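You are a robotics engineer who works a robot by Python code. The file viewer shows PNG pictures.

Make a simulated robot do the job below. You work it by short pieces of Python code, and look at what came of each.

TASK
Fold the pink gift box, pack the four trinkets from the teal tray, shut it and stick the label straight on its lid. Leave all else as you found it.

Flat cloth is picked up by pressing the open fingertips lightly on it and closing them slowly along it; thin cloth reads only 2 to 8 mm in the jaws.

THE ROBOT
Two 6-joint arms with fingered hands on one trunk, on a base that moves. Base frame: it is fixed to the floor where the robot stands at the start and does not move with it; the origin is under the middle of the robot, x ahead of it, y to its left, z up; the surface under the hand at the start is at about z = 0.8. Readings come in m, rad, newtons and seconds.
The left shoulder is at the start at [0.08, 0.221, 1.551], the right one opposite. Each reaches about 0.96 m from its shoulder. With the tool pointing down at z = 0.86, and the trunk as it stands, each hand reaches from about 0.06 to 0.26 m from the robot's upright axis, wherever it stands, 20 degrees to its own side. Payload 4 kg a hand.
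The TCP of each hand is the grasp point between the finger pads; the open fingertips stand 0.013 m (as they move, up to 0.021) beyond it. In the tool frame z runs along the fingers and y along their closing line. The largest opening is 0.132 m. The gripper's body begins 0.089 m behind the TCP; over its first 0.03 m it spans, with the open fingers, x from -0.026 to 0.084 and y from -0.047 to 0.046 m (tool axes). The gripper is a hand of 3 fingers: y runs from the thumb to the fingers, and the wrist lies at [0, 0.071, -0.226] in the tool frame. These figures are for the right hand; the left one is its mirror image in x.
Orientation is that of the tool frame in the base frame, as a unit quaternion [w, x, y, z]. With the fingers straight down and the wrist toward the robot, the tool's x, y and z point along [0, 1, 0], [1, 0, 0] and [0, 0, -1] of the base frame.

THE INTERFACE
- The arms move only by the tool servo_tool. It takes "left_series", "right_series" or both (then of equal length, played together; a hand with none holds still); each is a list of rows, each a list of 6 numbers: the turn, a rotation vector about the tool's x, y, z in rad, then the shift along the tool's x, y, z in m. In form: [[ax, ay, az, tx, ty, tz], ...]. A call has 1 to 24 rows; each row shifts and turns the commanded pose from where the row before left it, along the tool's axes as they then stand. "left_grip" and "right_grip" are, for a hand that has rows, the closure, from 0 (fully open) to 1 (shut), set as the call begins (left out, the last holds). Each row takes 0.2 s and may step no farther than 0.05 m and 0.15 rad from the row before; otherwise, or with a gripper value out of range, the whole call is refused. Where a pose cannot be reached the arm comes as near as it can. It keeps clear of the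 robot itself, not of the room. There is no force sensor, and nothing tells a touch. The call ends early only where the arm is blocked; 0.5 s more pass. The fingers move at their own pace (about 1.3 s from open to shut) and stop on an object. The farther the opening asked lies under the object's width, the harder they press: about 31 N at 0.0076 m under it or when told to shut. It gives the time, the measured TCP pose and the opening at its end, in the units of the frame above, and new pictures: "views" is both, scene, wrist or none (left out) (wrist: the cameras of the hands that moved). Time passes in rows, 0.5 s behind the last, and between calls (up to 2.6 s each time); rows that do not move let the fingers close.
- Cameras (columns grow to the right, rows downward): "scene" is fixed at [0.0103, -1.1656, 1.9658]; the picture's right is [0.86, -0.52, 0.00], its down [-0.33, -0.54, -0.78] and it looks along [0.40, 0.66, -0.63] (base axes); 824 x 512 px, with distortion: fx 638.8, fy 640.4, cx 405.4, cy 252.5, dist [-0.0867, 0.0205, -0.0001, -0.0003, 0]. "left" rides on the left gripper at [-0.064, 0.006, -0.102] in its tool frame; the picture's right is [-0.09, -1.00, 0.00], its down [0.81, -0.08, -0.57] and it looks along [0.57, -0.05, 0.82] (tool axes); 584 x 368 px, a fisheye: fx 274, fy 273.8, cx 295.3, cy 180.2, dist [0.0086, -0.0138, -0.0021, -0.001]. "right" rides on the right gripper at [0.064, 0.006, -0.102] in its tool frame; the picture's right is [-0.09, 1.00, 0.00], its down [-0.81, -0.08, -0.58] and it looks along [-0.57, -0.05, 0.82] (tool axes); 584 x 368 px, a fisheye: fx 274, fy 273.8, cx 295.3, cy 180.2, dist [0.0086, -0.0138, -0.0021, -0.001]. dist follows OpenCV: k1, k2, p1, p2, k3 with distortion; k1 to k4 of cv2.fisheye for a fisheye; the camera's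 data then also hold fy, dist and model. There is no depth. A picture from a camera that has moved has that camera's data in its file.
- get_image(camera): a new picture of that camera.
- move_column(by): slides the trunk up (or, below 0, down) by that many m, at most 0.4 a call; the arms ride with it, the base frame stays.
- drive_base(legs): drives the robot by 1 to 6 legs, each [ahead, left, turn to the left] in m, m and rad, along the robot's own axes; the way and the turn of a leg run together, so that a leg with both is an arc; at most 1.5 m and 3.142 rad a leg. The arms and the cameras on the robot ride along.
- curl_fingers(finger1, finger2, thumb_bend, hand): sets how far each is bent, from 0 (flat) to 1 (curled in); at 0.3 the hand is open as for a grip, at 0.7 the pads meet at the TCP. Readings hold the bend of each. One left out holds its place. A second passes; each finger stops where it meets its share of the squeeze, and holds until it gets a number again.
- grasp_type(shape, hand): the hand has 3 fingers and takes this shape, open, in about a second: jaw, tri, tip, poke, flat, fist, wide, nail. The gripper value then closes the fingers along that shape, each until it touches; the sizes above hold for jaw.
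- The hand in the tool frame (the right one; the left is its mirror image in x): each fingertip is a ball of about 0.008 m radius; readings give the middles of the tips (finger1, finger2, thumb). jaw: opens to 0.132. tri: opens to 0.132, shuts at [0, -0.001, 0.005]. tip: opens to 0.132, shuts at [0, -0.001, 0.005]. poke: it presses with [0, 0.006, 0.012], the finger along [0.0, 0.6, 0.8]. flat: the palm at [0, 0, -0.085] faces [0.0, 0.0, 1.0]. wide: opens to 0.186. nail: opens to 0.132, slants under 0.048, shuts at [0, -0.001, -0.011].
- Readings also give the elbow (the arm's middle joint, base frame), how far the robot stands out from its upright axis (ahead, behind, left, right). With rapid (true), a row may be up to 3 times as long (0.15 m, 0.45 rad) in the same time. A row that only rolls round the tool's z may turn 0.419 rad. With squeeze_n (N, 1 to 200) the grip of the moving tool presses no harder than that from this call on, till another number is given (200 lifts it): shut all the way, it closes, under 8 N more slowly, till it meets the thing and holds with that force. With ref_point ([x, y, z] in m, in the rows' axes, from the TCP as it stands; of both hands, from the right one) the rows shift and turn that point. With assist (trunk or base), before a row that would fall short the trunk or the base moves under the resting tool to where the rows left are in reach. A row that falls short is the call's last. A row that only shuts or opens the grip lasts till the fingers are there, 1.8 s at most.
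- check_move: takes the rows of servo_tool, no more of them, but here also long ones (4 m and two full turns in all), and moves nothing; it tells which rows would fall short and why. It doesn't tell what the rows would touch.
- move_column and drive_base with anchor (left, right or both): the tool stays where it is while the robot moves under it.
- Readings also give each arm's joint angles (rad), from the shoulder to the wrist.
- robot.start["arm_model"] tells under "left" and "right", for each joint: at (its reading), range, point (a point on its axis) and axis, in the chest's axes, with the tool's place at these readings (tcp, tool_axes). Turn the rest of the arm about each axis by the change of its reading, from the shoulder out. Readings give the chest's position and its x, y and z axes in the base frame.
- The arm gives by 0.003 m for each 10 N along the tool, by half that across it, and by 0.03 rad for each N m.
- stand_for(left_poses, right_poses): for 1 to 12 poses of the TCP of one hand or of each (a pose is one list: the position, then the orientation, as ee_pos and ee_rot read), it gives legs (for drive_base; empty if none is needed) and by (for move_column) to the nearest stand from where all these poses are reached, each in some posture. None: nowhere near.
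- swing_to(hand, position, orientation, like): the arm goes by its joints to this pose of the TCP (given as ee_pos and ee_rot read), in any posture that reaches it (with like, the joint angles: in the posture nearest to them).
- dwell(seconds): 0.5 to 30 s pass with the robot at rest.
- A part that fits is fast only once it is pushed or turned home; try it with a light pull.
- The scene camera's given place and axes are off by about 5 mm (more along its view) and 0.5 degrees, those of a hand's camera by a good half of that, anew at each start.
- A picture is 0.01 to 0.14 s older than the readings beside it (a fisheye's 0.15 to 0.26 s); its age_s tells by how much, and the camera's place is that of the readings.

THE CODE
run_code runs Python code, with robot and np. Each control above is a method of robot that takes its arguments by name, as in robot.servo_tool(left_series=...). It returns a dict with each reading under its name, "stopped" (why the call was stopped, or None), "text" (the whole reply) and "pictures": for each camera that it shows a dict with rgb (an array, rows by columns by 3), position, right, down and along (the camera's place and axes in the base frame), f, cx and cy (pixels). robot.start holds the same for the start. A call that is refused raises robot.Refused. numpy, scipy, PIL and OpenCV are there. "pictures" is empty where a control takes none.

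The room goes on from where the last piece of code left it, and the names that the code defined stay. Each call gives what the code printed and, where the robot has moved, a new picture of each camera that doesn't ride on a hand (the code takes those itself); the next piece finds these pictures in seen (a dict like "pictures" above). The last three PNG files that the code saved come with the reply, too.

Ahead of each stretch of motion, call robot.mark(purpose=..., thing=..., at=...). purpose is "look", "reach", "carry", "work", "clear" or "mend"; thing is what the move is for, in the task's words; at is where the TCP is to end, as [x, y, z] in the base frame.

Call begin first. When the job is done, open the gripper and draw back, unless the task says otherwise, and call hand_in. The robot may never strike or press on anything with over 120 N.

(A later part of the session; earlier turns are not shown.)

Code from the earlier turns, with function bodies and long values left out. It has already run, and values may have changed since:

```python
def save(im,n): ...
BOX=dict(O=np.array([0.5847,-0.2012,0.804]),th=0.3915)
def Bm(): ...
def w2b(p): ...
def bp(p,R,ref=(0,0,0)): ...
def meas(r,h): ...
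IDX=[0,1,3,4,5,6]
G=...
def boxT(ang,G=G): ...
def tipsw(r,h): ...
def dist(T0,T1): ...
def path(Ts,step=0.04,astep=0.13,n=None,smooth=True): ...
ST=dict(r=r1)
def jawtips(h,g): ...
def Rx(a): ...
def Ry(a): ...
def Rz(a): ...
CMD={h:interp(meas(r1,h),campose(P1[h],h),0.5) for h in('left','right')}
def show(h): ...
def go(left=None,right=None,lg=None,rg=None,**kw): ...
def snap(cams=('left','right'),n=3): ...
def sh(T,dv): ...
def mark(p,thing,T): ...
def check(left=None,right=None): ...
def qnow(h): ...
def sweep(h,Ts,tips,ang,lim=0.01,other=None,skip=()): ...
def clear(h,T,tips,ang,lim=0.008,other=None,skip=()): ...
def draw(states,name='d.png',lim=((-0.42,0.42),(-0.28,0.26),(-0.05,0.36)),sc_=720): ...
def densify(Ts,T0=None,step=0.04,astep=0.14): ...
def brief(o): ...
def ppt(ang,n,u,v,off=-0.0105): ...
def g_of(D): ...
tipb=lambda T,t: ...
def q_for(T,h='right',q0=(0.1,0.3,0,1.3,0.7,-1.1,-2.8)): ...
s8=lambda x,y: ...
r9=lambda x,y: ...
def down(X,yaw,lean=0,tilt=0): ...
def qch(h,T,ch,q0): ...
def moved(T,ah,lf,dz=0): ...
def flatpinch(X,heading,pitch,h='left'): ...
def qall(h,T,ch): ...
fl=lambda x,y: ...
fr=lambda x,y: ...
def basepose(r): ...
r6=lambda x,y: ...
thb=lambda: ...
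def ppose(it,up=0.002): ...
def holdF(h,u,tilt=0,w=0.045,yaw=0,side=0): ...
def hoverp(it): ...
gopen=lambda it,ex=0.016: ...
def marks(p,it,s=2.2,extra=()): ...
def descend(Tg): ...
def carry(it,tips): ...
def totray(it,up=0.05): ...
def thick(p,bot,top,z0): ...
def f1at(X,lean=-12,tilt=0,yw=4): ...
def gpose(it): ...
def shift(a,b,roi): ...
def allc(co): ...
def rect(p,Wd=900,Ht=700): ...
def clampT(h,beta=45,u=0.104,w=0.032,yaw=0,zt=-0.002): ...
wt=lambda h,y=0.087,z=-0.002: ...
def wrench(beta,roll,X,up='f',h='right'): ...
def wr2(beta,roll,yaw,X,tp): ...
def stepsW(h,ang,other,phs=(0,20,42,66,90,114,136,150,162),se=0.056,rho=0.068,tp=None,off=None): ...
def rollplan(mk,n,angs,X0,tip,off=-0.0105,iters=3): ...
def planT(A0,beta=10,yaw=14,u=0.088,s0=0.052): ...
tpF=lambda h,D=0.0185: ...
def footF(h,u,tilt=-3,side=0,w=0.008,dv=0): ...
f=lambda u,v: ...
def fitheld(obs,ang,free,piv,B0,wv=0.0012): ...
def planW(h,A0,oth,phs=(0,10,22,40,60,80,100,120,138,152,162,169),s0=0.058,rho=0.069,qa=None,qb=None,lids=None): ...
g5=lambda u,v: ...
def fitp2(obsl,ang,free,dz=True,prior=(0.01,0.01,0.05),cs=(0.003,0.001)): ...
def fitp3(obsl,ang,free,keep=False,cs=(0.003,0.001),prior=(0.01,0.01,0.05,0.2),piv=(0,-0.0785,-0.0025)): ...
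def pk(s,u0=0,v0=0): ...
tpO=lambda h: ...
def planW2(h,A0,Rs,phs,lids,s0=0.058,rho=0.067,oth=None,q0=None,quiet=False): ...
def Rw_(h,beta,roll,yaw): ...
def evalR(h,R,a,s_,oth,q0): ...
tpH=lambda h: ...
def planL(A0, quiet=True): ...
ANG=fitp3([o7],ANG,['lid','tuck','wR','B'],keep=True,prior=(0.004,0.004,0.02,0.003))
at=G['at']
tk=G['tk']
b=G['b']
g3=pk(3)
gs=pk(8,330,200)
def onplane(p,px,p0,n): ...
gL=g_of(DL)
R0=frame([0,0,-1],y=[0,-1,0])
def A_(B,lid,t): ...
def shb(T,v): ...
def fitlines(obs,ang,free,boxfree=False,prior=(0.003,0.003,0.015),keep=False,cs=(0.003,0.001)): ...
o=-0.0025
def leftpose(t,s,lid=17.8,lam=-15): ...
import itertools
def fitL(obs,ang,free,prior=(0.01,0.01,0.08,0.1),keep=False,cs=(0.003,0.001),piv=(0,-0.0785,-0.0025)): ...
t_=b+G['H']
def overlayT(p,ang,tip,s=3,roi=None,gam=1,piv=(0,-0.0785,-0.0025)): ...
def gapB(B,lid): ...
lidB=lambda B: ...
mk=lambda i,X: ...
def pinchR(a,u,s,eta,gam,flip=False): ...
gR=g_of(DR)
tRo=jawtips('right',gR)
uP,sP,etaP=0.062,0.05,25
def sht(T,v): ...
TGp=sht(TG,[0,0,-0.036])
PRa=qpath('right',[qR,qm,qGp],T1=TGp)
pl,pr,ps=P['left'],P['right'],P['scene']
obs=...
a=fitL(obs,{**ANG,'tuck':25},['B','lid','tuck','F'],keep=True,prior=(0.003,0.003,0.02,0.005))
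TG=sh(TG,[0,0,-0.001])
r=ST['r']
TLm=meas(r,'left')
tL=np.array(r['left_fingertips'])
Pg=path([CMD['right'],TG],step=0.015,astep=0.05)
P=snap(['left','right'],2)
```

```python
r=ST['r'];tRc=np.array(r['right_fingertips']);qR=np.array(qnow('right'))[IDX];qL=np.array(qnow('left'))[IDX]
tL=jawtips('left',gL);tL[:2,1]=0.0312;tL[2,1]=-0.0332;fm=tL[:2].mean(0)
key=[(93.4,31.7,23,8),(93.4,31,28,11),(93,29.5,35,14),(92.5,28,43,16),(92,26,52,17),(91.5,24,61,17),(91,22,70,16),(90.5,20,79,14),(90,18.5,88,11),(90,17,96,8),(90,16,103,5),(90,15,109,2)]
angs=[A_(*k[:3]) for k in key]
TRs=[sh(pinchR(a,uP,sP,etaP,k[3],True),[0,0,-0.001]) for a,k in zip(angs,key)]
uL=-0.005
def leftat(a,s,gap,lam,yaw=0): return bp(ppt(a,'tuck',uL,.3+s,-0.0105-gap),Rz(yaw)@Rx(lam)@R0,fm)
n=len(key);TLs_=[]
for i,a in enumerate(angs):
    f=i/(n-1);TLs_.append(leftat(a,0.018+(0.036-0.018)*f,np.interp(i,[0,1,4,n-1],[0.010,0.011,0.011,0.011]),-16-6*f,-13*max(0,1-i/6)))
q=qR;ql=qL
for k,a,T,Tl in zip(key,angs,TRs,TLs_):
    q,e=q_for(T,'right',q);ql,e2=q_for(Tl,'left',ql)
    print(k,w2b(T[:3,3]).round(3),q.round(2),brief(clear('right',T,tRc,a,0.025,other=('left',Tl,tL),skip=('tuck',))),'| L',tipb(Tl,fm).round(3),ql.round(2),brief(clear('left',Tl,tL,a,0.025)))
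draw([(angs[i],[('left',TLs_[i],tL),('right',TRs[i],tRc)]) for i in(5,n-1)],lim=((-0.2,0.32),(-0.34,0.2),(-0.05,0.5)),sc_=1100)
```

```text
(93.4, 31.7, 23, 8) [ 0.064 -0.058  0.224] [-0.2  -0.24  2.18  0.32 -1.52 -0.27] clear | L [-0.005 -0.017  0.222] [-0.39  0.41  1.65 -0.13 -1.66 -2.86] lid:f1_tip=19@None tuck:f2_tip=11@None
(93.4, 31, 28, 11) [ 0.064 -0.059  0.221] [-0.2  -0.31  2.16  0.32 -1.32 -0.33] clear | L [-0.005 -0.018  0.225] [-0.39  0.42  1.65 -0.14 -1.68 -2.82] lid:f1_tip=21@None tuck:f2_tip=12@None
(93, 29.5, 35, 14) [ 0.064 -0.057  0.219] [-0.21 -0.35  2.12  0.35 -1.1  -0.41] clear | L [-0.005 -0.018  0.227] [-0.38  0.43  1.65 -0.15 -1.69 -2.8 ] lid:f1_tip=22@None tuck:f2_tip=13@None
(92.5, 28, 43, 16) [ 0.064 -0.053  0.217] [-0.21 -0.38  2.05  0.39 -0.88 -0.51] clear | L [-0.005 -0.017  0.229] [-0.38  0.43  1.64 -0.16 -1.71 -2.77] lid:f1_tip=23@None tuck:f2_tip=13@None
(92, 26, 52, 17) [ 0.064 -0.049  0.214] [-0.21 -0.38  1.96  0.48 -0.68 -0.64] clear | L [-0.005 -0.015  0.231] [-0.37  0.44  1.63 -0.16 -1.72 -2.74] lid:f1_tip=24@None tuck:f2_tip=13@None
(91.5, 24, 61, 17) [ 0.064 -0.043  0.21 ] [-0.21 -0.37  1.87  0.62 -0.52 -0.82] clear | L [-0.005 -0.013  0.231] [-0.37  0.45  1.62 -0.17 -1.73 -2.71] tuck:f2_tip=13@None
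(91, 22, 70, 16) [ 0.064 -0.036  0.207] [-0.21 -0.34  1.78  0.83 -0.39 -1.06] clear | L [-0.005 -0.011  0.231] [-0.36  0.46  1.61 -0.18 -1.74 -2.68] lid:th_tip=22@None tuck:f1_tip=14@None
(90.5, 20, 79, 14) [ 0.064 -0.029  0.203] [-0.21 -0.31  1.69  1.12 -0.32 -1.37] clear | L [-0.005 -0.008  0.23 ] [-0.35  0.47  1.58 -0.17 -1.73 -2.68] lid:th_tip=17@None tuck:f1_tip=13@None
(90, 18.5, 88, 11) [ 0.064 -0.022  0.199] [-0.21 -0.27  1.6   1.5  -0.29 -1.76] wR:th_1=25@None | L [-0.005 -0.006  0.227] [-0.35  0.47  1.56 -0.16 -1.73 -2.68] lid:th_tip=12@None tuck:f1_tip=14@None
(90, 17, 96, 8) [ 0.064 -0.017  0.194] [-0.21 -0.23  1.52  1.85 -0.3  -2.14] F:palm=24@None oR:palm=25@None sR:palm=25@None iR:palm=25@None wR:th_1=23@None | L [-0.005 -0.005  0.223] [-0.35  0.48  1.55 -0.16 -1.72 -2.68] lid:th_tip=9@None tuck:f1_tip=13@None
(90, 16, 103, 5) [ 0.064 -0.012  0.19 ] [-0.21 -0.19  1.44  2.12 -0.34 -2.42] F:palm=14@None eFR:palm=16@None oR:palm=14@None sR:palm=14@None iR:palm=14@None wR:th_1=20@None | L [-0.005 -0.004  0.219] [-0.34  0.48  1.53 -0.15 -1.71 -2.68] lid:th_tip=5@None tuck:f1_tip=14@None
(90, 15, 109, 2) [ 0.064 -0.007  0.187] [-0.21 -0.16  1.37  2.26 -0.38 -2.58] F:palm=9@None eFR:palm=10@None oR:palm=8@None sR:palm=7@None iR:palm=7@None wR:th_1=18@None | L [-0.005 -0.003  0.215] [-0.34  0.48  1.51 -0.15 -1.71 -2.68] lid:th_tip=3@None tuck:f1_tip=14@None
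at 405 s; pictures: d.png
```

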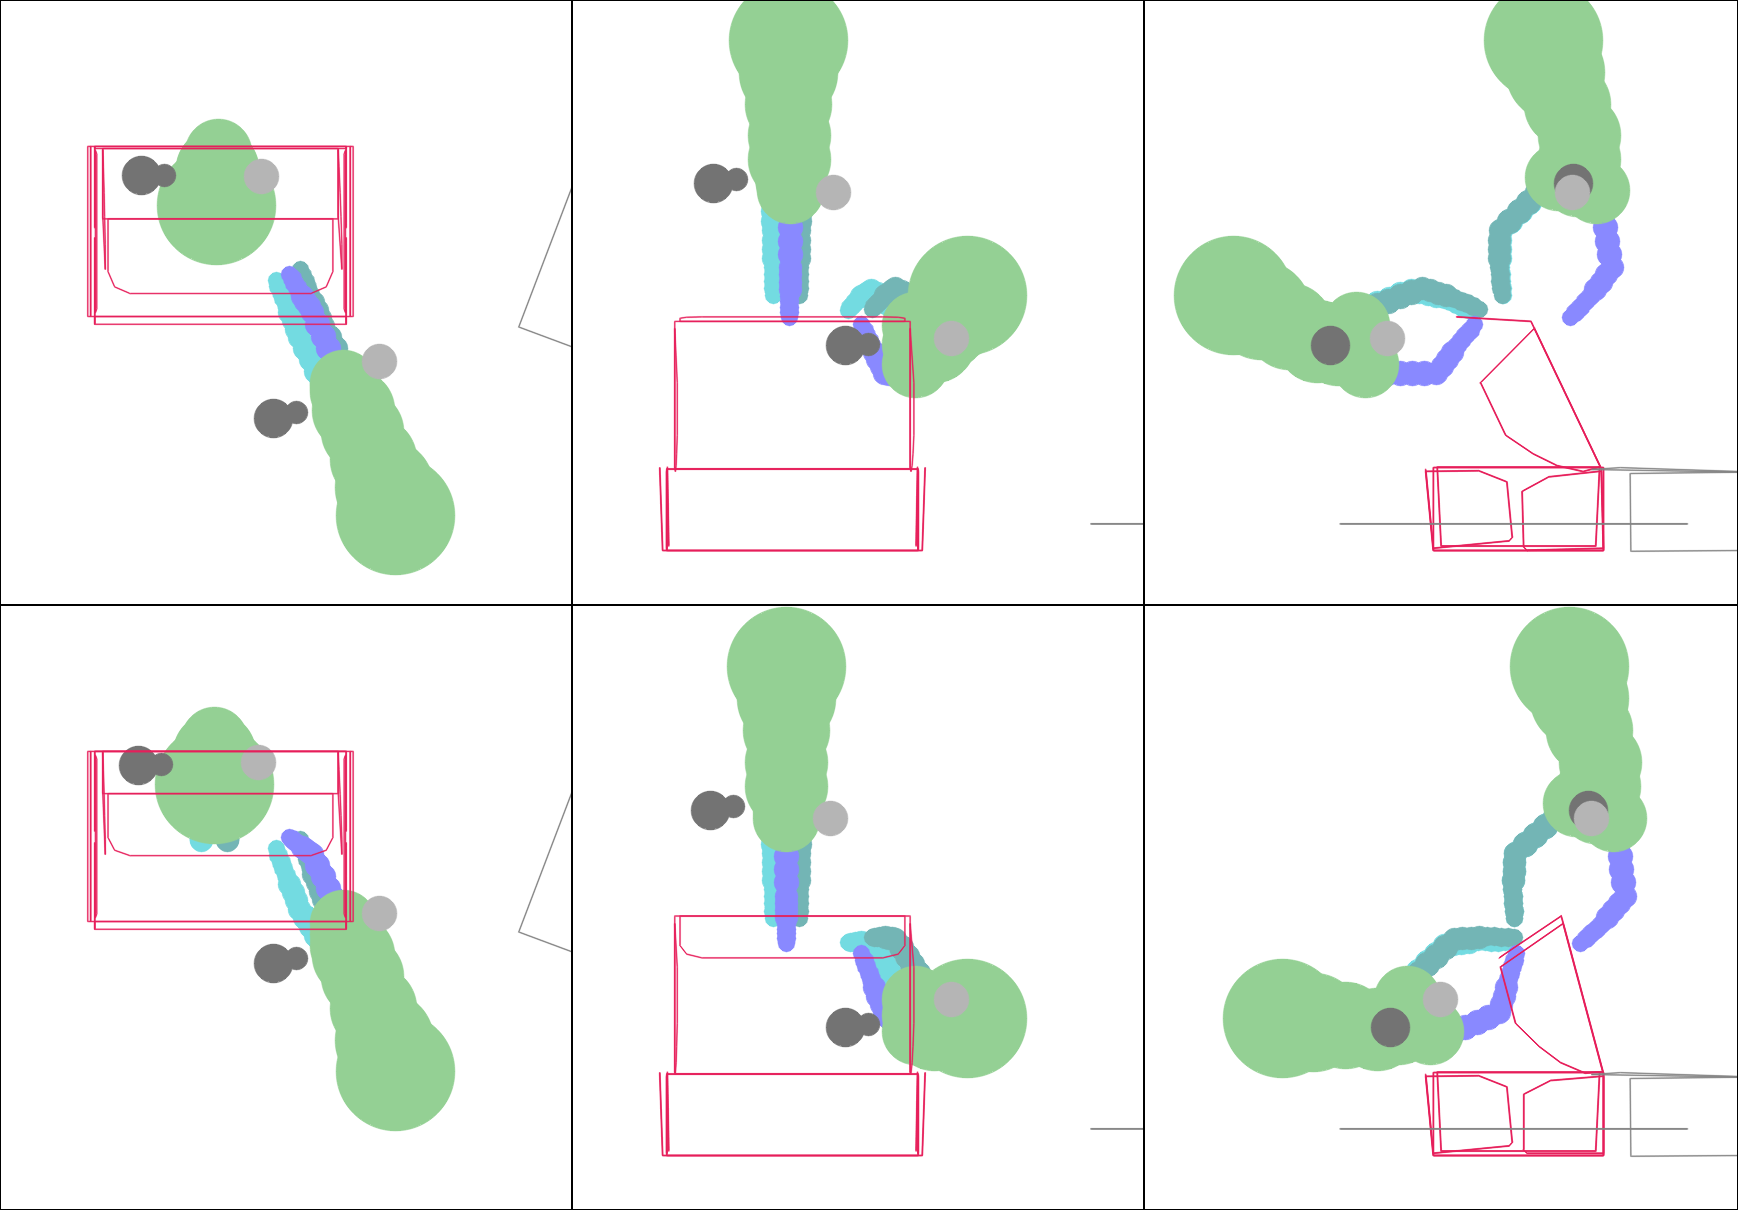

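```python
key=[(93.4,31.7,23,8),(93.4,31.2,28,11),(93.2,30.2,35,14),(93,29,43,16),(93,27.5,51,17),(92.5,26.5,59,16.5),(92.5,25,67,15),(92,24,75,12.5),(92,23,83,9),(92,22,90,5.5)]
angs=[A_(*k[:3]) for k in key]
TRs=[sh(pinchR(a,uP,sP,etaP,k[3],True),[0,0,-0.001]) for a,k in zip(angs,key)]
n=len(key);TLs_=[]
for i,a in enumerate(angs):
    f=i/(n-1);TLs_.append(leftat(a,0.018+(0.042-0.018)*f,np.interp(i,[0,1,5,n-1],[0.009,0.011,0.011,0.008]),-16+17*f,-13*max(0,1-i/6)))
q=qR;ql=qL
for k,a,T,Tl in zip(key,angs,TRs,TLs_):
    q,e=q_for(T,'right',q);ql,e2=q_for(Tl,'left',ql)
    print(k,w2b(T[:3,3]).round(3),q.round(2),brief(clear('right',T,tRc,a,0.025,other=('left',Tl,tL),skip=('tuck',))),'| L',tipb(Tl,fm).round(3),ql.round(2),brief(clear('left',Tl,tL,a,0.025)))
offL=[0.0005,0.0015,-0.002]
PLb=[sh(T,offL) for T in TLs_];PRb=[CMD['right']]+TRs[1:]
print([round(dist(a_,b_)[1],3) for a_,b_ in zip(PRb[:-1],PRb[1:])])
PRb=densify(PRb[1:],PRb[0],0.04,0.149);print(len(PRb))
```

```text
(93.4, 31.7, 23, 8) [ 0.064 -0.058  0.224] [-0.2  -0.24  2.18  0.32 -1.52 -0.27] clear | L [-0.005 -0.017  0.222] [-0.39  0.41  1.65 -0.13 -1.66 -2.86] lid:f1_tip=18@None tuck:f2_tip=10@None
(93.4, 31.2, 28, 11) [ 0.064 -0.06   0.221] [-0.2  -0.31  2.16  0.33 -1.31 -0.34] clear | L [-0.005 -0.02   0.225] [-0.39  0.39  1.7  -0.15 -1.66 -2.82] lid:f1_tip=21@None tuck:f2_tip=12@None
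(93.2, 30.2, 35, 14) [ 0.064 -0.059  0.217] [-0.21 -0.37  2.11  0.35 -1.07 -0.43] clear | L [-0.005 -0.022  0.227] [-0.4   0.37  1.73 -0.19 -1.65 -2.79] lid:f1_tip=23@None tuck:f2_tip=13@None
(93, 29, 43, 16) [ 0.064 -0.058  0.213] [-0.21 -0.4   2.03  0.41 -0.82 -0.54] clear | L [-0.005 -0.025  0.228] [-0.41  0.35  1.77 -0.22 -1.64 -2.75] lid:f1_tip=25@None tuck:f2_tip=13@None
(93, 27.5, 51, 17) [ 0.064 -0.056  0.209] [-0.21 -0.4   1.95  0.52 -0.62 -0.69] clear | L [-0.005 -0.027  0.228] [-0.42  0.33  1.8  -0.25 -1.63 -2.71] tuck:f2_tip=13@None
(92.5, 26.5, 59, 16.5) [ 0.064 -0.052  0.205] [-0.21 -0.39  1.86  0.67 -0.47 -0.88] clear | L [-0.005 -0.029  0.227] [-0.43  0.31  1.83 -0.29 -1.62 -2.68] tuck:f2_tip=13@None
(92.5, 25, 67, 15) [ 0.064 -0.049  0.201] [-0.21 -0.37  1.77  0.91 -0.37 -1.14] clear | L [-0.005 -0.03   0.224] [-0.44  0.29  1.85 -0.33 -1.6  -2.64] lid:th_tip=24@None tuck:f1_tip=13@None
(92, 24, 75, 12.5) [ 0.064 -0.044  0.196] [-0.21 -0.34  1.69  1.2  -0.31 -1.45] clear | L [-0.005 -0.03   0.22 ] [-0.45  0.27  1.86 -0.35 -1.57 -2.63] lid:th_tip=19@None tuck:f1_tip=12@None
(92, 23, 83, 9) [ 0.064 -0.04   0.191] [-0.21 -0.31  1.62  1.56 -0.28 -1.83] clear | L [-0.005 -0.031  0.215] [-0.47  0.24  1.88 -0.38 -1.54 -2.61] lid:th_tip=14@None tuck:f1_tip=11@None
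(92, 22, 90, 5.5) [ 0.064 -0.036  0.187] [-0.21 -0.28  1.55  1.82 -0.29 -2.1 ] clear | L [-0.005 -0.032  0.21 ] [-0.48  0.22  1.89 -0.4  -1.5  -2.6 ] lid:th_tip=10@None tuck:f1_tip=11@None
[0.129, 0.154, 0.15, 0.131, 0.105, 0.087, 0.07, 0.061, 0.044]
11
at 405 s; pictures: none, as the robot has not moved
```

```python
key=[(93.4,31.7,23,8),(93.4,31.2,28,11),(93.2,30.2,35,13.4),(93,29,43,15),(93,27.5,51,16.5),(92.5,26.5,59,16.5),(92.5,25,67,15),(92,24,75,12.5),(92,23,83,9),(92,22,90,5.5)]
TRs=[sh(pinchR(a,uP,sP,etaP,k[3],True),[0,0,-0.001]) for a,k in zip(angs,key)]
PRb=[CMD['right']]+TRs[1:]
print([round(dist(a_,b_)[1],3) for a_,b_ in zip(PRb[:-1],PRb[1:])])
check(left=PLb,right=PRb)
mark('work','tuck flap of the pink gift box',PRb[-1])
go(left=PLb,right=PRb)
P=snap(['left','right','scene'],3);a=angs[-1]
save(overlayT(P['left'],a,0),'a.png');save(overlayT(P['scene'],a,0,8,(320,200,470,400)),'c.png');save(overlayT(P['right'],a,0),'b.png')
```

```text
[0.129, 0.143, 0.143, 0.14, 0.113, 0.087, 0.07, 0.061, 0.044]
every row is in reach
left fingertips at the last pose, as now bent (base frame): [[0.532, -0.19, 1.015], [0.538, -0.214, 1.015], [0.597, -0.183, 1.017]]
right fingertips at the last pose, as now bent (base frame): [[0.544, -0.258, 1.001], [0.56, -0.276, 1.004], [0.556, -0.266, 0.989]]
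left t 408.1 tcp [-0.0048 -0.0008  0.2142] err mm [-0.3 -1.9  1. ] deg [ 0.2 -0.4  0. ] gap 0.047 q [-0.47  0.22  1.88 -0.4  -1.49 -2.6 ] 
   tips tool [[-11.8, 31.4, 3.9], [11.7, 32.1, 6.5], [0.1, -33.2, 4.2]] box [[-16.6, -32.2, 209.6], [7.0, -32.8, 207.1], [-4.7, 32.4, 210.7]]
right t 408.1 tcp [ 0.0645 -0.0354  0.1883] err mm [0.4 0.4 0.9] deg [-0.2  0.3  0.4] gap 0.0018 q [-0.21 -0.28  1.55  1.79 -0.3  -2.08] 
   tips tool [[11.9, 10.4, 5.7], [-12.2, 6.3, 4.8], [0.5, -6.0, 1.6]] box [[51.4, -40.4, 197.5], [73.6, -30.1, 198.4], [63.3, -31.4, 183.7]]
at 408 s; pictures: scene, a.png, c.png, b.png
```

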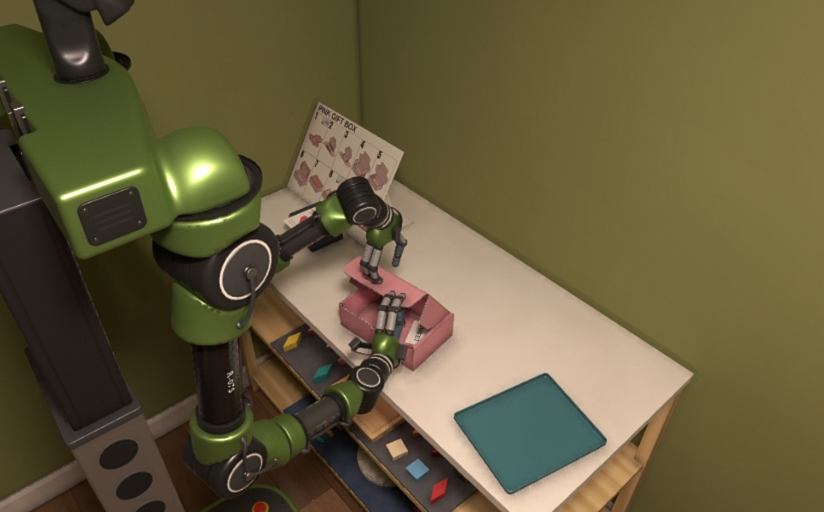

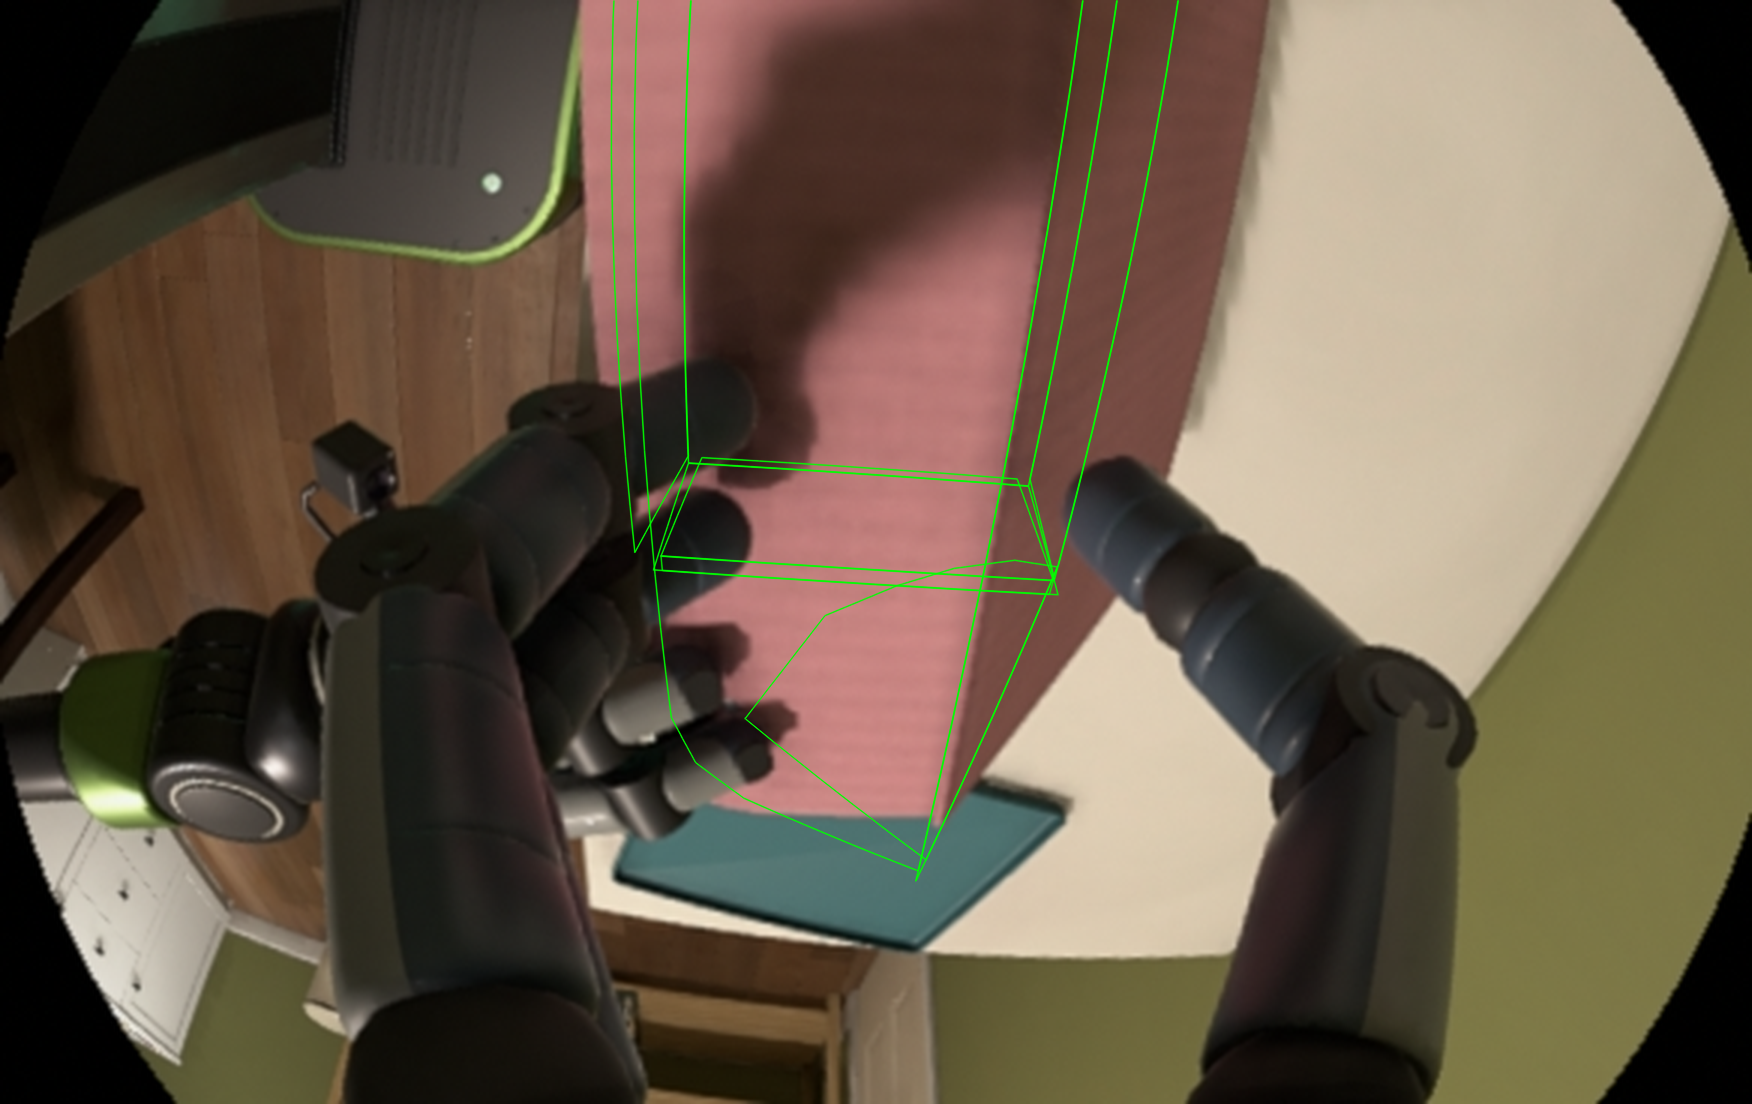

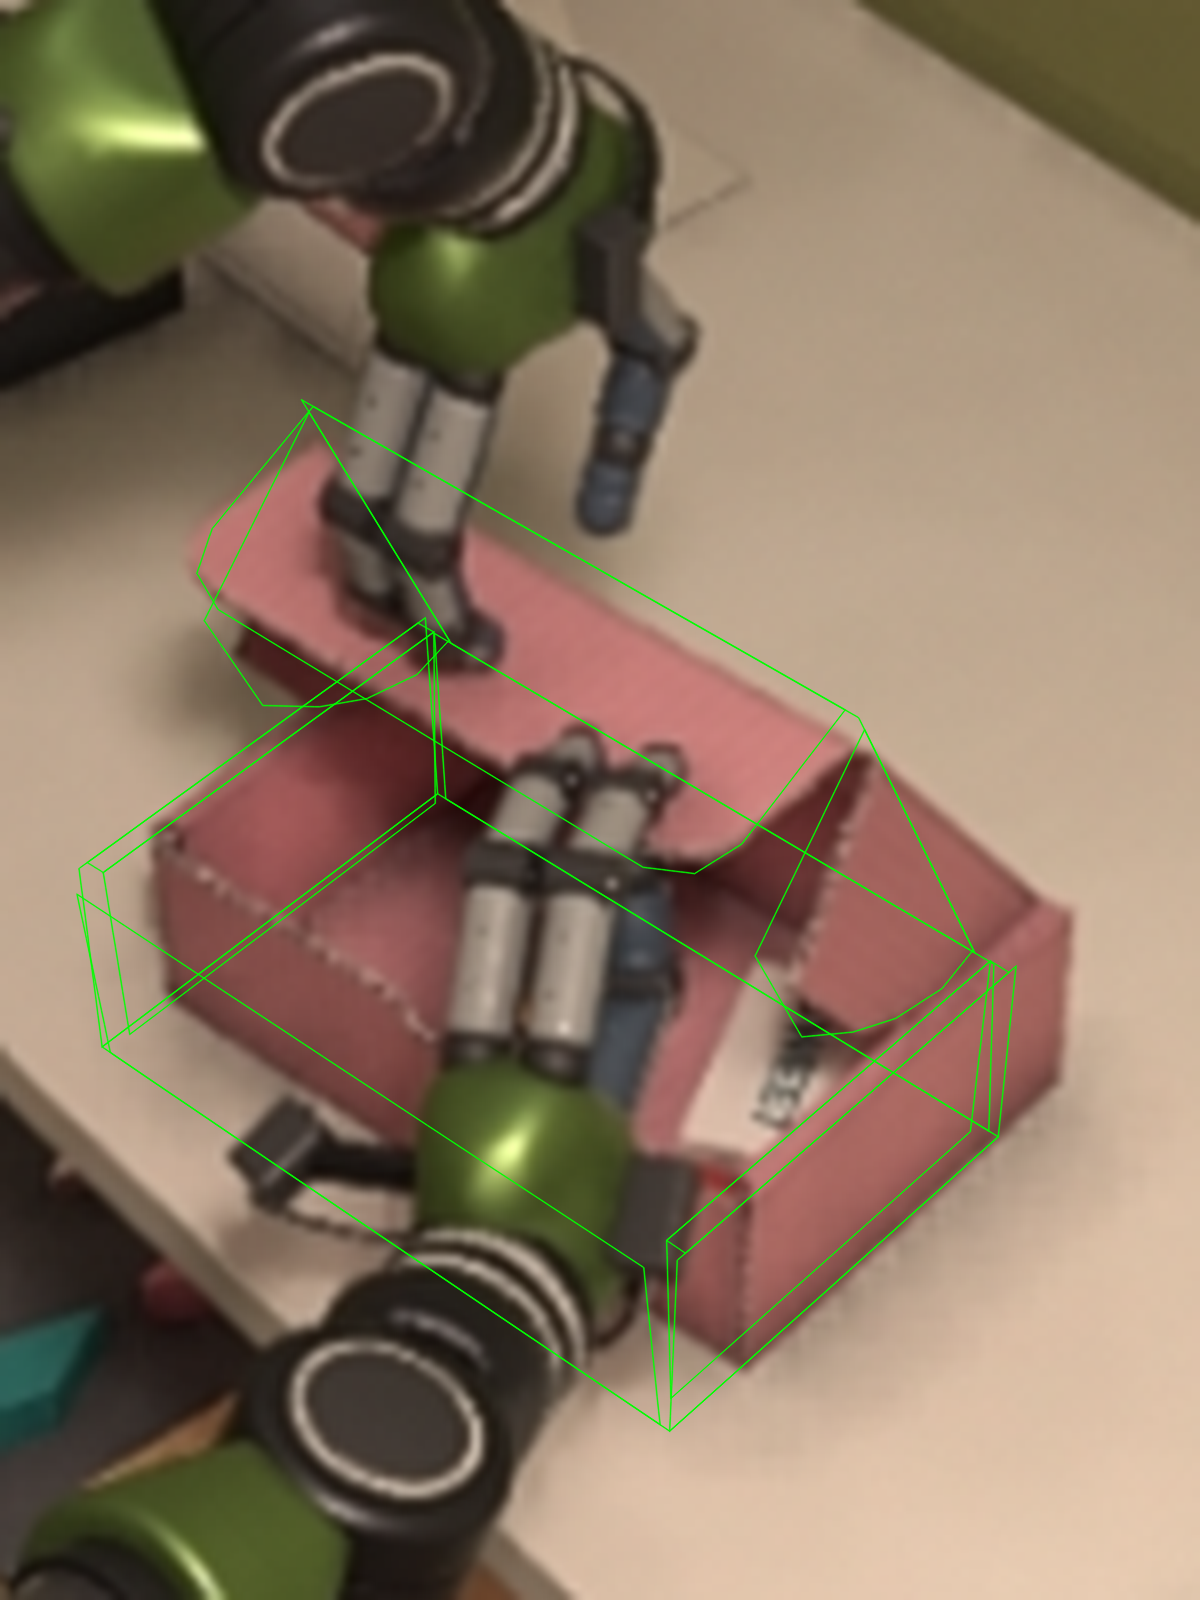

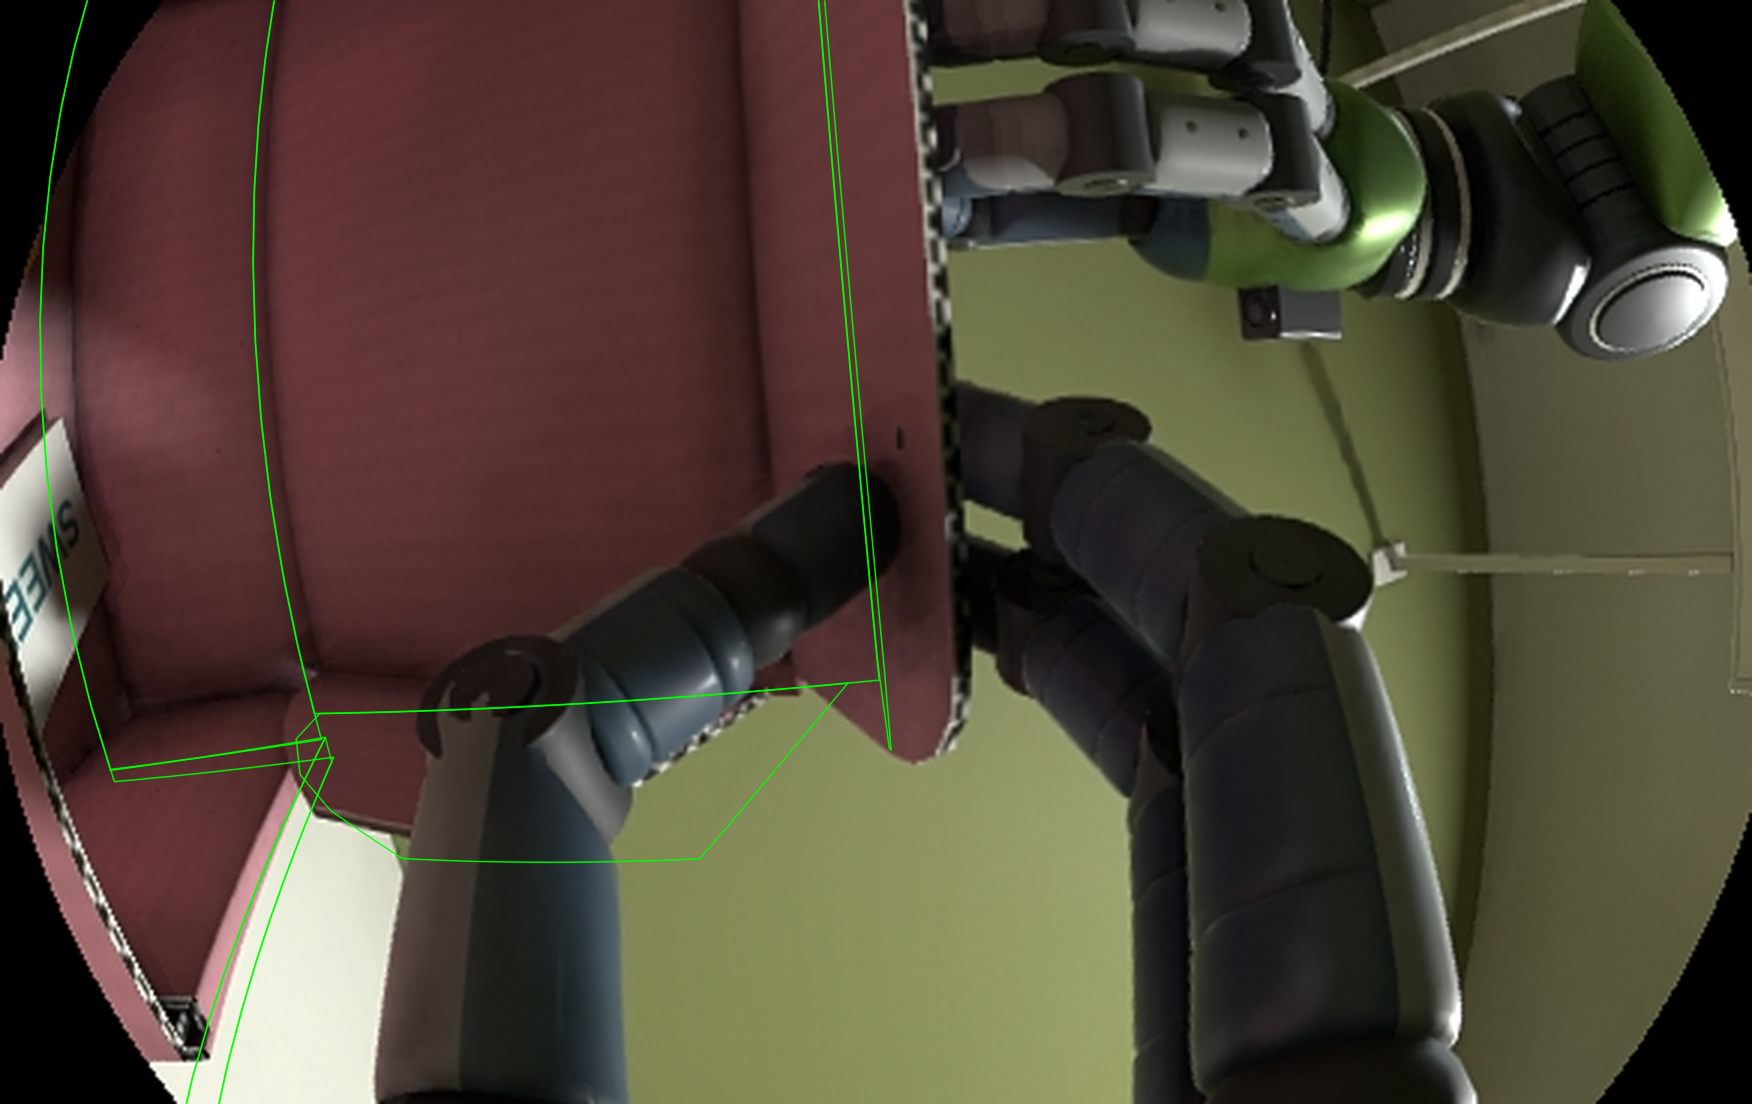

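```python
pl,pr,ps=P['left'],P['right'],P['scene']
obs=[(pr,'tuck',(-.1,tk,-.001),(.1,tk,-.001),g3(915,20)),(pr,'tuck',(-.1,tk,-.001),(.1,tk,-.001),g3(958,550)),(pr,'lid',(-.1,.3),(.1,.3),g3(738,20)),(pr,'lid',(-.1,.3),(.1,.3),g3(769,450)),(pr,'base',(.1125,b,0),None,g3(130,712)),(pr,'lid',(-.1,.1515),(.1,.1515),g3(266,250)),(pr,'lid',(.107,.1515),None,g3(316,675)),(pr,'base',(-.1,b),(.1,b),g3(73,300)),(pr,'F',(G['ae'],-t_,-.001),None,g3(190,1052)),(pr,'lid',(.107,.3),None,g3(797,694)),
(pl,'lid',(.107,.30,o),None,g3(940,830)),(pl,'tuck',(-.1,tk,o),(.1,tk,o),g3(581,100)),(pl,'tuck',(-.1,tk,o),(.1,tk,o),g3(598,370)),(pl,'lid',(-.1,.3,o),(.1,.3,o),g3(1035,250)),(pl,'lid',(-.1,.3,o),(.1,.3,o),g3(985,560)),(pl,'lid',(.107,.16,o),(.107,.3,o),g3(1100,622)),(pl,'tuck',(at,.3,o),(at,.35,o),g3(780,815)),(pl,'lid',(-.1,.1515,o),(.1,.1515,o),g3(1253,100)),(pl,'lid',(-.1,.1515,o),(.1,.1515,o),g3(1180,440)),
(ps,'base',(.1205,-b-.001,-.0025),None,gs(748,1372)),(ps,'base',(.1205,b+.001,-.0025),None,gs(1060,1082)),(ps,'base',(-.118,-b-.0025,-.0025),None,gs(170,998)),(ps,'lid',(.107,.30,o),None,gs(873,755)),(ps,'F',(-G['ae'],-t_,-.001),None,gs(158,838))]
gs=pk(8,320,200)
obs[-5:]=[(ps,'base',(.1205,-b-.001,-.0025),None,gs(748,1372)),(ps,'base',(.1205,b+.001,-.0025),None,gs(1060,1082)),(ps,'base',(-.118,-b-.0025,-.0025),None,gs(170,998)),(ps,'lid',(.107,.30,o),None,gs(873,755)),(ps,'F',(-G['ae'],-t_,-.001),None,gs(158,838))]
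BOX['O'][:2]+=Bm()[:2,:2]@[0,0.028]
a=fitL(obs,A_(91,37,58),['B','lid','tuck','F'],keep=True,prior=(0.01,0.02,0.05,0.05),piv=(0,0.0795,-0.0025))
ANG.update(a)
save(overlayT(P['left'],a,fitL.tip,piv=fitL.piv),'a.png');save(overlayT(P['scene'],a,fitL.tip,8,(320,200,470,400),piv=fitL.piv),'c.png')
r=ST['r'];print((np.c_[w2b(tipsw(r,'right')),np.ones(3)]@np.linalg.inv(boxT(a)[1]['tuck']).T)[:,:3].round(4))
```

```text
O [ 0.597  -0.1873  0.8059] moved [-0.7  3.6  0. ] th 18.25 tip -0.8 {'B': 94.8, 'lid': 32.6, 'tuck': 53.8, 'F': 84.2} res [ 0.  -0.3  0.7  0.3  2.5 -0.   1.2 -0.4  0.2  0.5  1.5 -0.6 -0.7  0.6  0.7  0.2 -0.   0.9 -0.2  0.7  1.2  0.7  1.   1.1]
left tuck [[-0.0171, 0.047, -0.0166], [0.0064, 0.0482, -0.0141], [-0.0039, -0.0173, -0.0173]]
left lid [[-0.0171, 0.0412, 0.0281], [0.0064, 0.0399, 0.0305], [-0.0039, 0.0037, -0.0242]]
right wR [[-0.0253, 0.3372, 0.0585], [-0.0325, 0.3321, 0.0358], [-0.0235, 0.3209, 0.0465]]
[[ 0.0506  0.354  -0.0066]
 [ 0.073   0.3442 -0.0073]
 [ 0.0628  0.3455  0.0074]]
at 408 s; pictures: a.png, c.png
```

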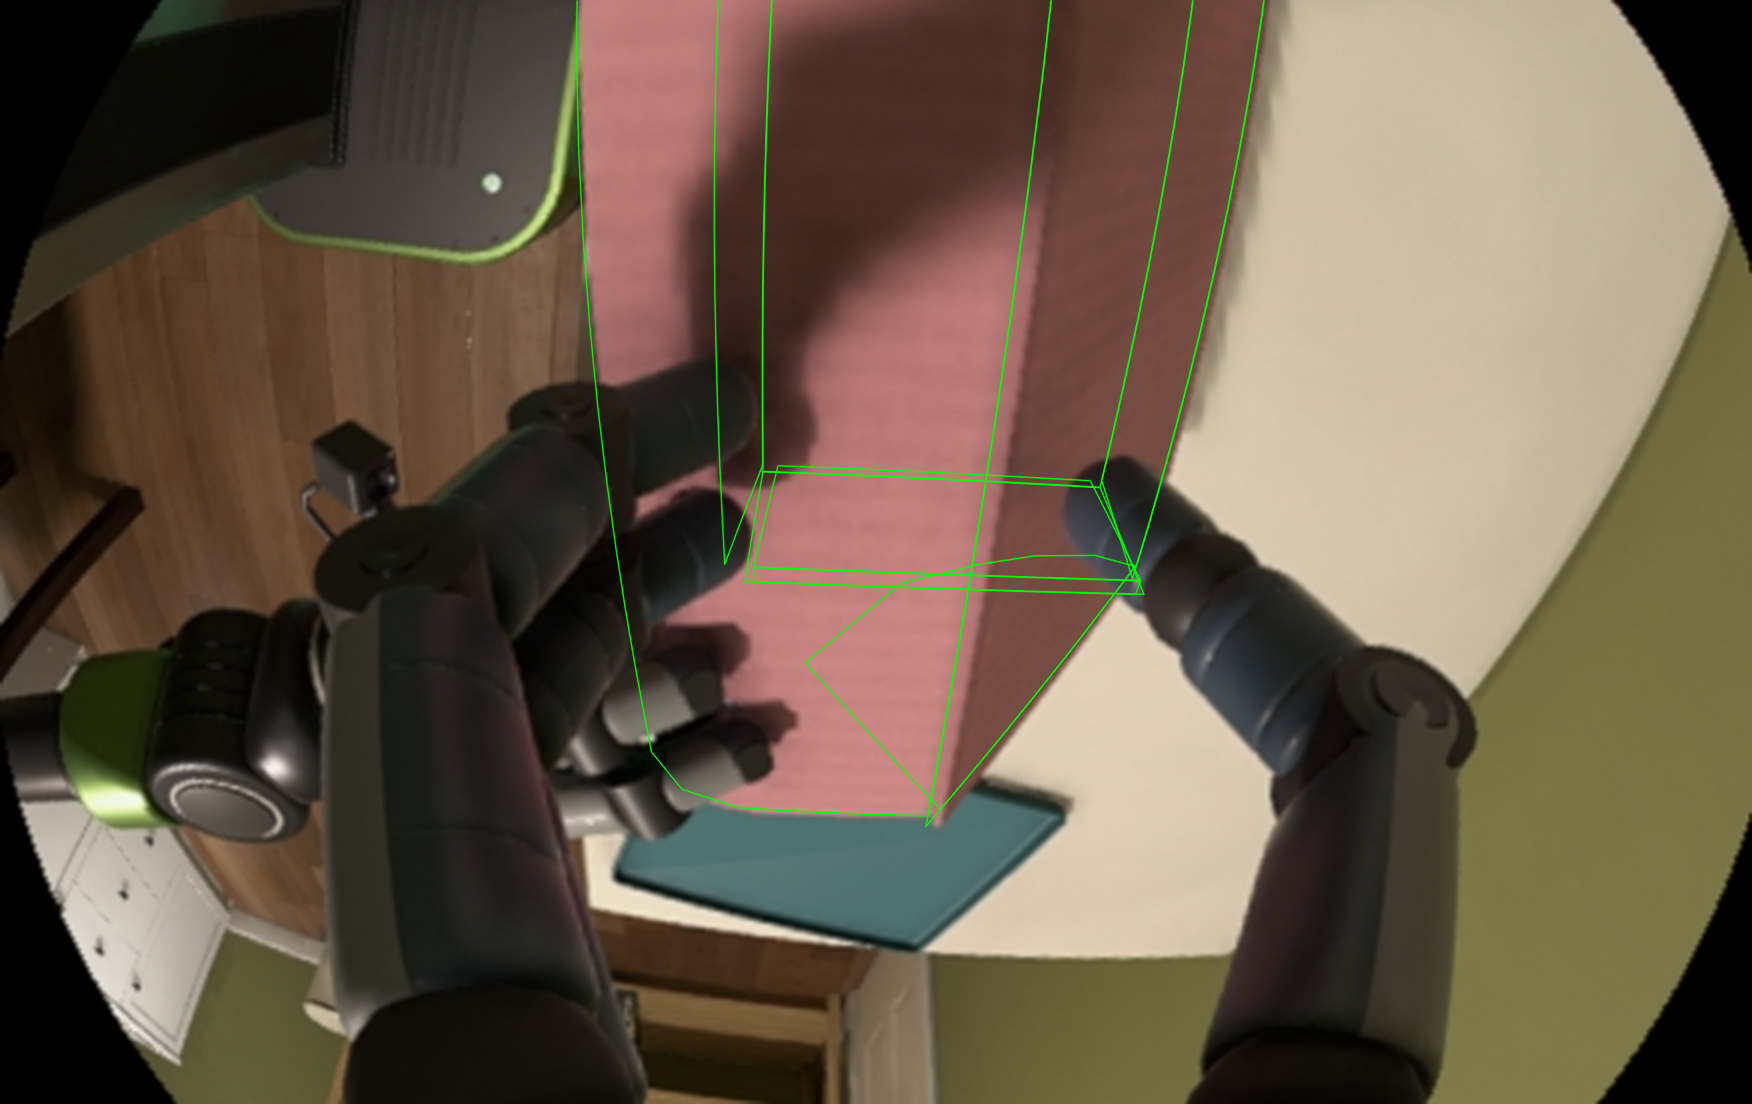

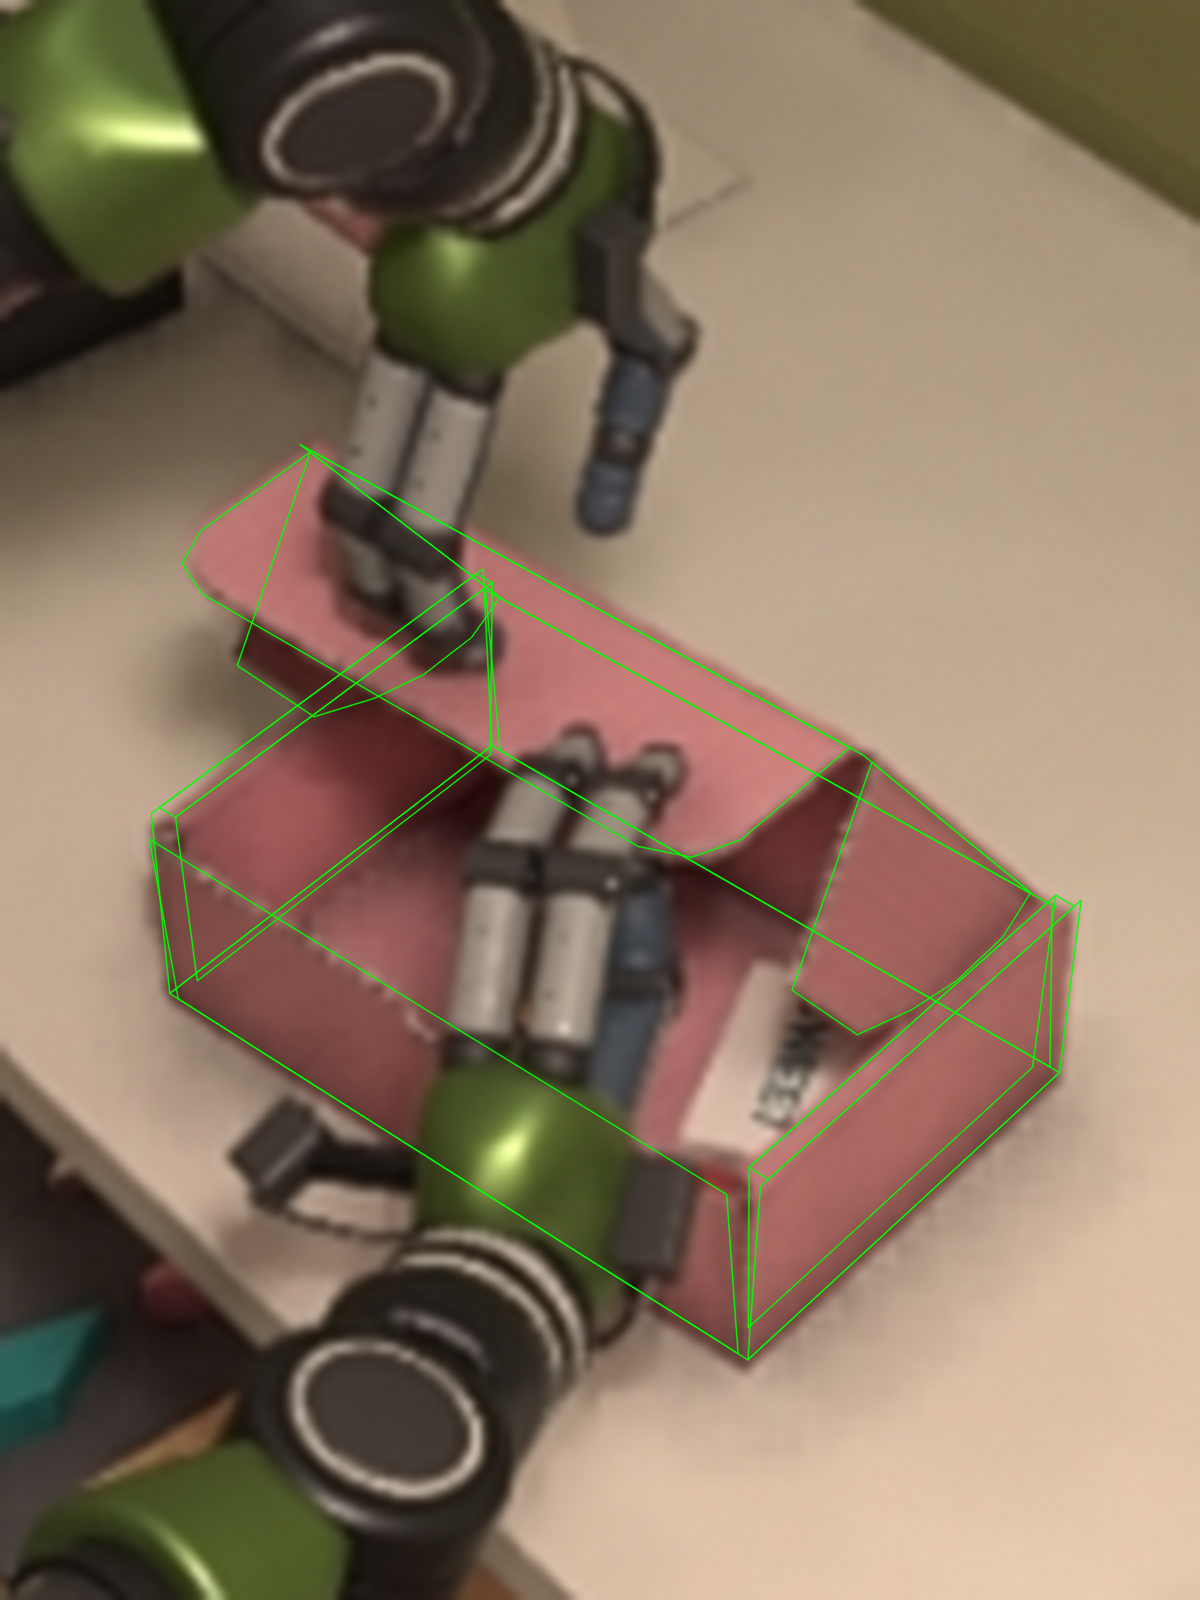

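```python
ANG.update(B=94.3,lid=32.4,tuck=54,F=85)
r=ST['r'];qL=np.array(qnow('left'))[IDX];TRm=meas(r,'right');tRc=np.array(r['right_fingertips'])
Mb=boxT(ANG)[1]['B'];nB=-Mb[:3,2];print(nB.round(3))
res=[]
for D_,yaw,lam,tilt in itertools.product((0.064,0.10,0.13),(-15,0,30,60,83,97),(-25,-15,-5,5,15),(0,-15,-30)):
    tp=jawtips('left',g_of(D_));R=Ry(tilt)@Rx(lam)@Rz(yaw)@R0
    k=int(np.argmin([(R@t)@nB for t in tp]))
    X=ppt(ANG,'B',0.06 if yaw<70 else (0.095 if k<2 else 0.095-D_),b+0.058)
    T=bp(X,R,tp[k]);q,e=q_for(T,'left',qL)
    if e>1e-3 or q[2]<0.6 or abs(q[5])>2.98 or abs(q[4])>1.98: continue
    m=clear('left',T,tp,ANG,0.02,other=('right',TRm,tRc))
    mn=min([v for kk,v in m.items() if not kk.endswith('tip')]+[20])
    res.append((round(np.degrees(dist(T,CMD['left'])[1])),mn,D_,yaw,lam,tilt,k,q.round(2).tolist(),brief({kk:v for kk,v in m.items() if not kk.endswith('tip') and kk[0]!='e'})))
for x in sorted([x for x in res if x[1]>=1])[:40]: print(x)
```

```text
[-0.     0.997  0.075]
(14, 2, 0.13, -15, 5, 0, 1, [-0.38, 0.72, 0.64, -0.38, -0.63, -2.63], 'B:f2_2=2@None lid:f2_2=3@None')
(16, 1, 0.1, 0, -5, -15, 0, [-0.31, 0.73, 0.61, -0.13, -0.69, -2.5], 'B:f1_2=1@None lid:f1_2=1@None wR:f2_2=20@None')
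(16, 2, 0.13, 0, 5, -15, 0, [-0.33, 0.62, 0.8, -0.31, -0.64, -2.34], 'B:f1_2=2@None lid:f1_2=3@None wR:f2_2=20@None')
(20, 2, 0.13, -15, 5, -15, 1, [-0.29, 0.59, 0.84, -0.0, -0.55, -2.83], 'B:f2_2=2@None lid:f2_2=3@None')
(22, 1, 0.1, -15, -5, -15, 1, [-0.26, 0.69, 0.65, 0.17, -0.63, -2.97], 'B:f2_2=1@None lid:f2_2=1@None')
(30, 2, 0.13, 0, 5, -30, 0, [-0.24, 0.53, 0.89, 0.07, -0.51, -2.54], 'B:f1_2=2@None lid:f1_2=3@None')
(35, 2, 0.13, 30, 5, -15, 0, [-0.32, 0.65, 0.75, -0.54, -0.92, -1.77], 'B:f1_2=2@None lid:f1_2=3@None')
(43, 1, 0.1, 30, -5, -30, 0, [-0.23, 0.69, 0.64, -0.1, -0.8, -2.03], 'B:f1_2=1@None lid:f1_2=1@None')
(44, 2, 0.13, 30, 5, -30, 0, [-0.24, 0.56, 0.85, -0.26, -0.77, -1.87], 'B:f1_2=2@None lid:f1_2=2@None')
(64, 2, 0.13, 60, 5, -15, 0, [-0.32, 0.67, 0.71, -0.54, -1.23, -1.36], 'B:f1_2=2@None lid:f1_2=2@None')
(100, 1, 0.13, 97, 5, -15, 2, [-0.34, 0.73, 0.7, -0.36, -1.66, -0.88], 'B:th_2=1@None lid:th_2=2@None tuck:cam=14@None')
(101, 3, 0.13, 97, -5, -30, 2, [-0.22, 0.75, 0.68, -0.1, -1.63, -1.12], 'B:th_2=3@None lid:th_2=4@None')
(103, 1, 0.13, 97, 5, -30, 2, [-0.24, 0.58, 0.99, -0.14, -1.65, -1.0], 'B:th_2=1@None lid:th_2=1@None tuck:cam=13@None')
at 408 s; pictures: none, as the robot has not moved
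```

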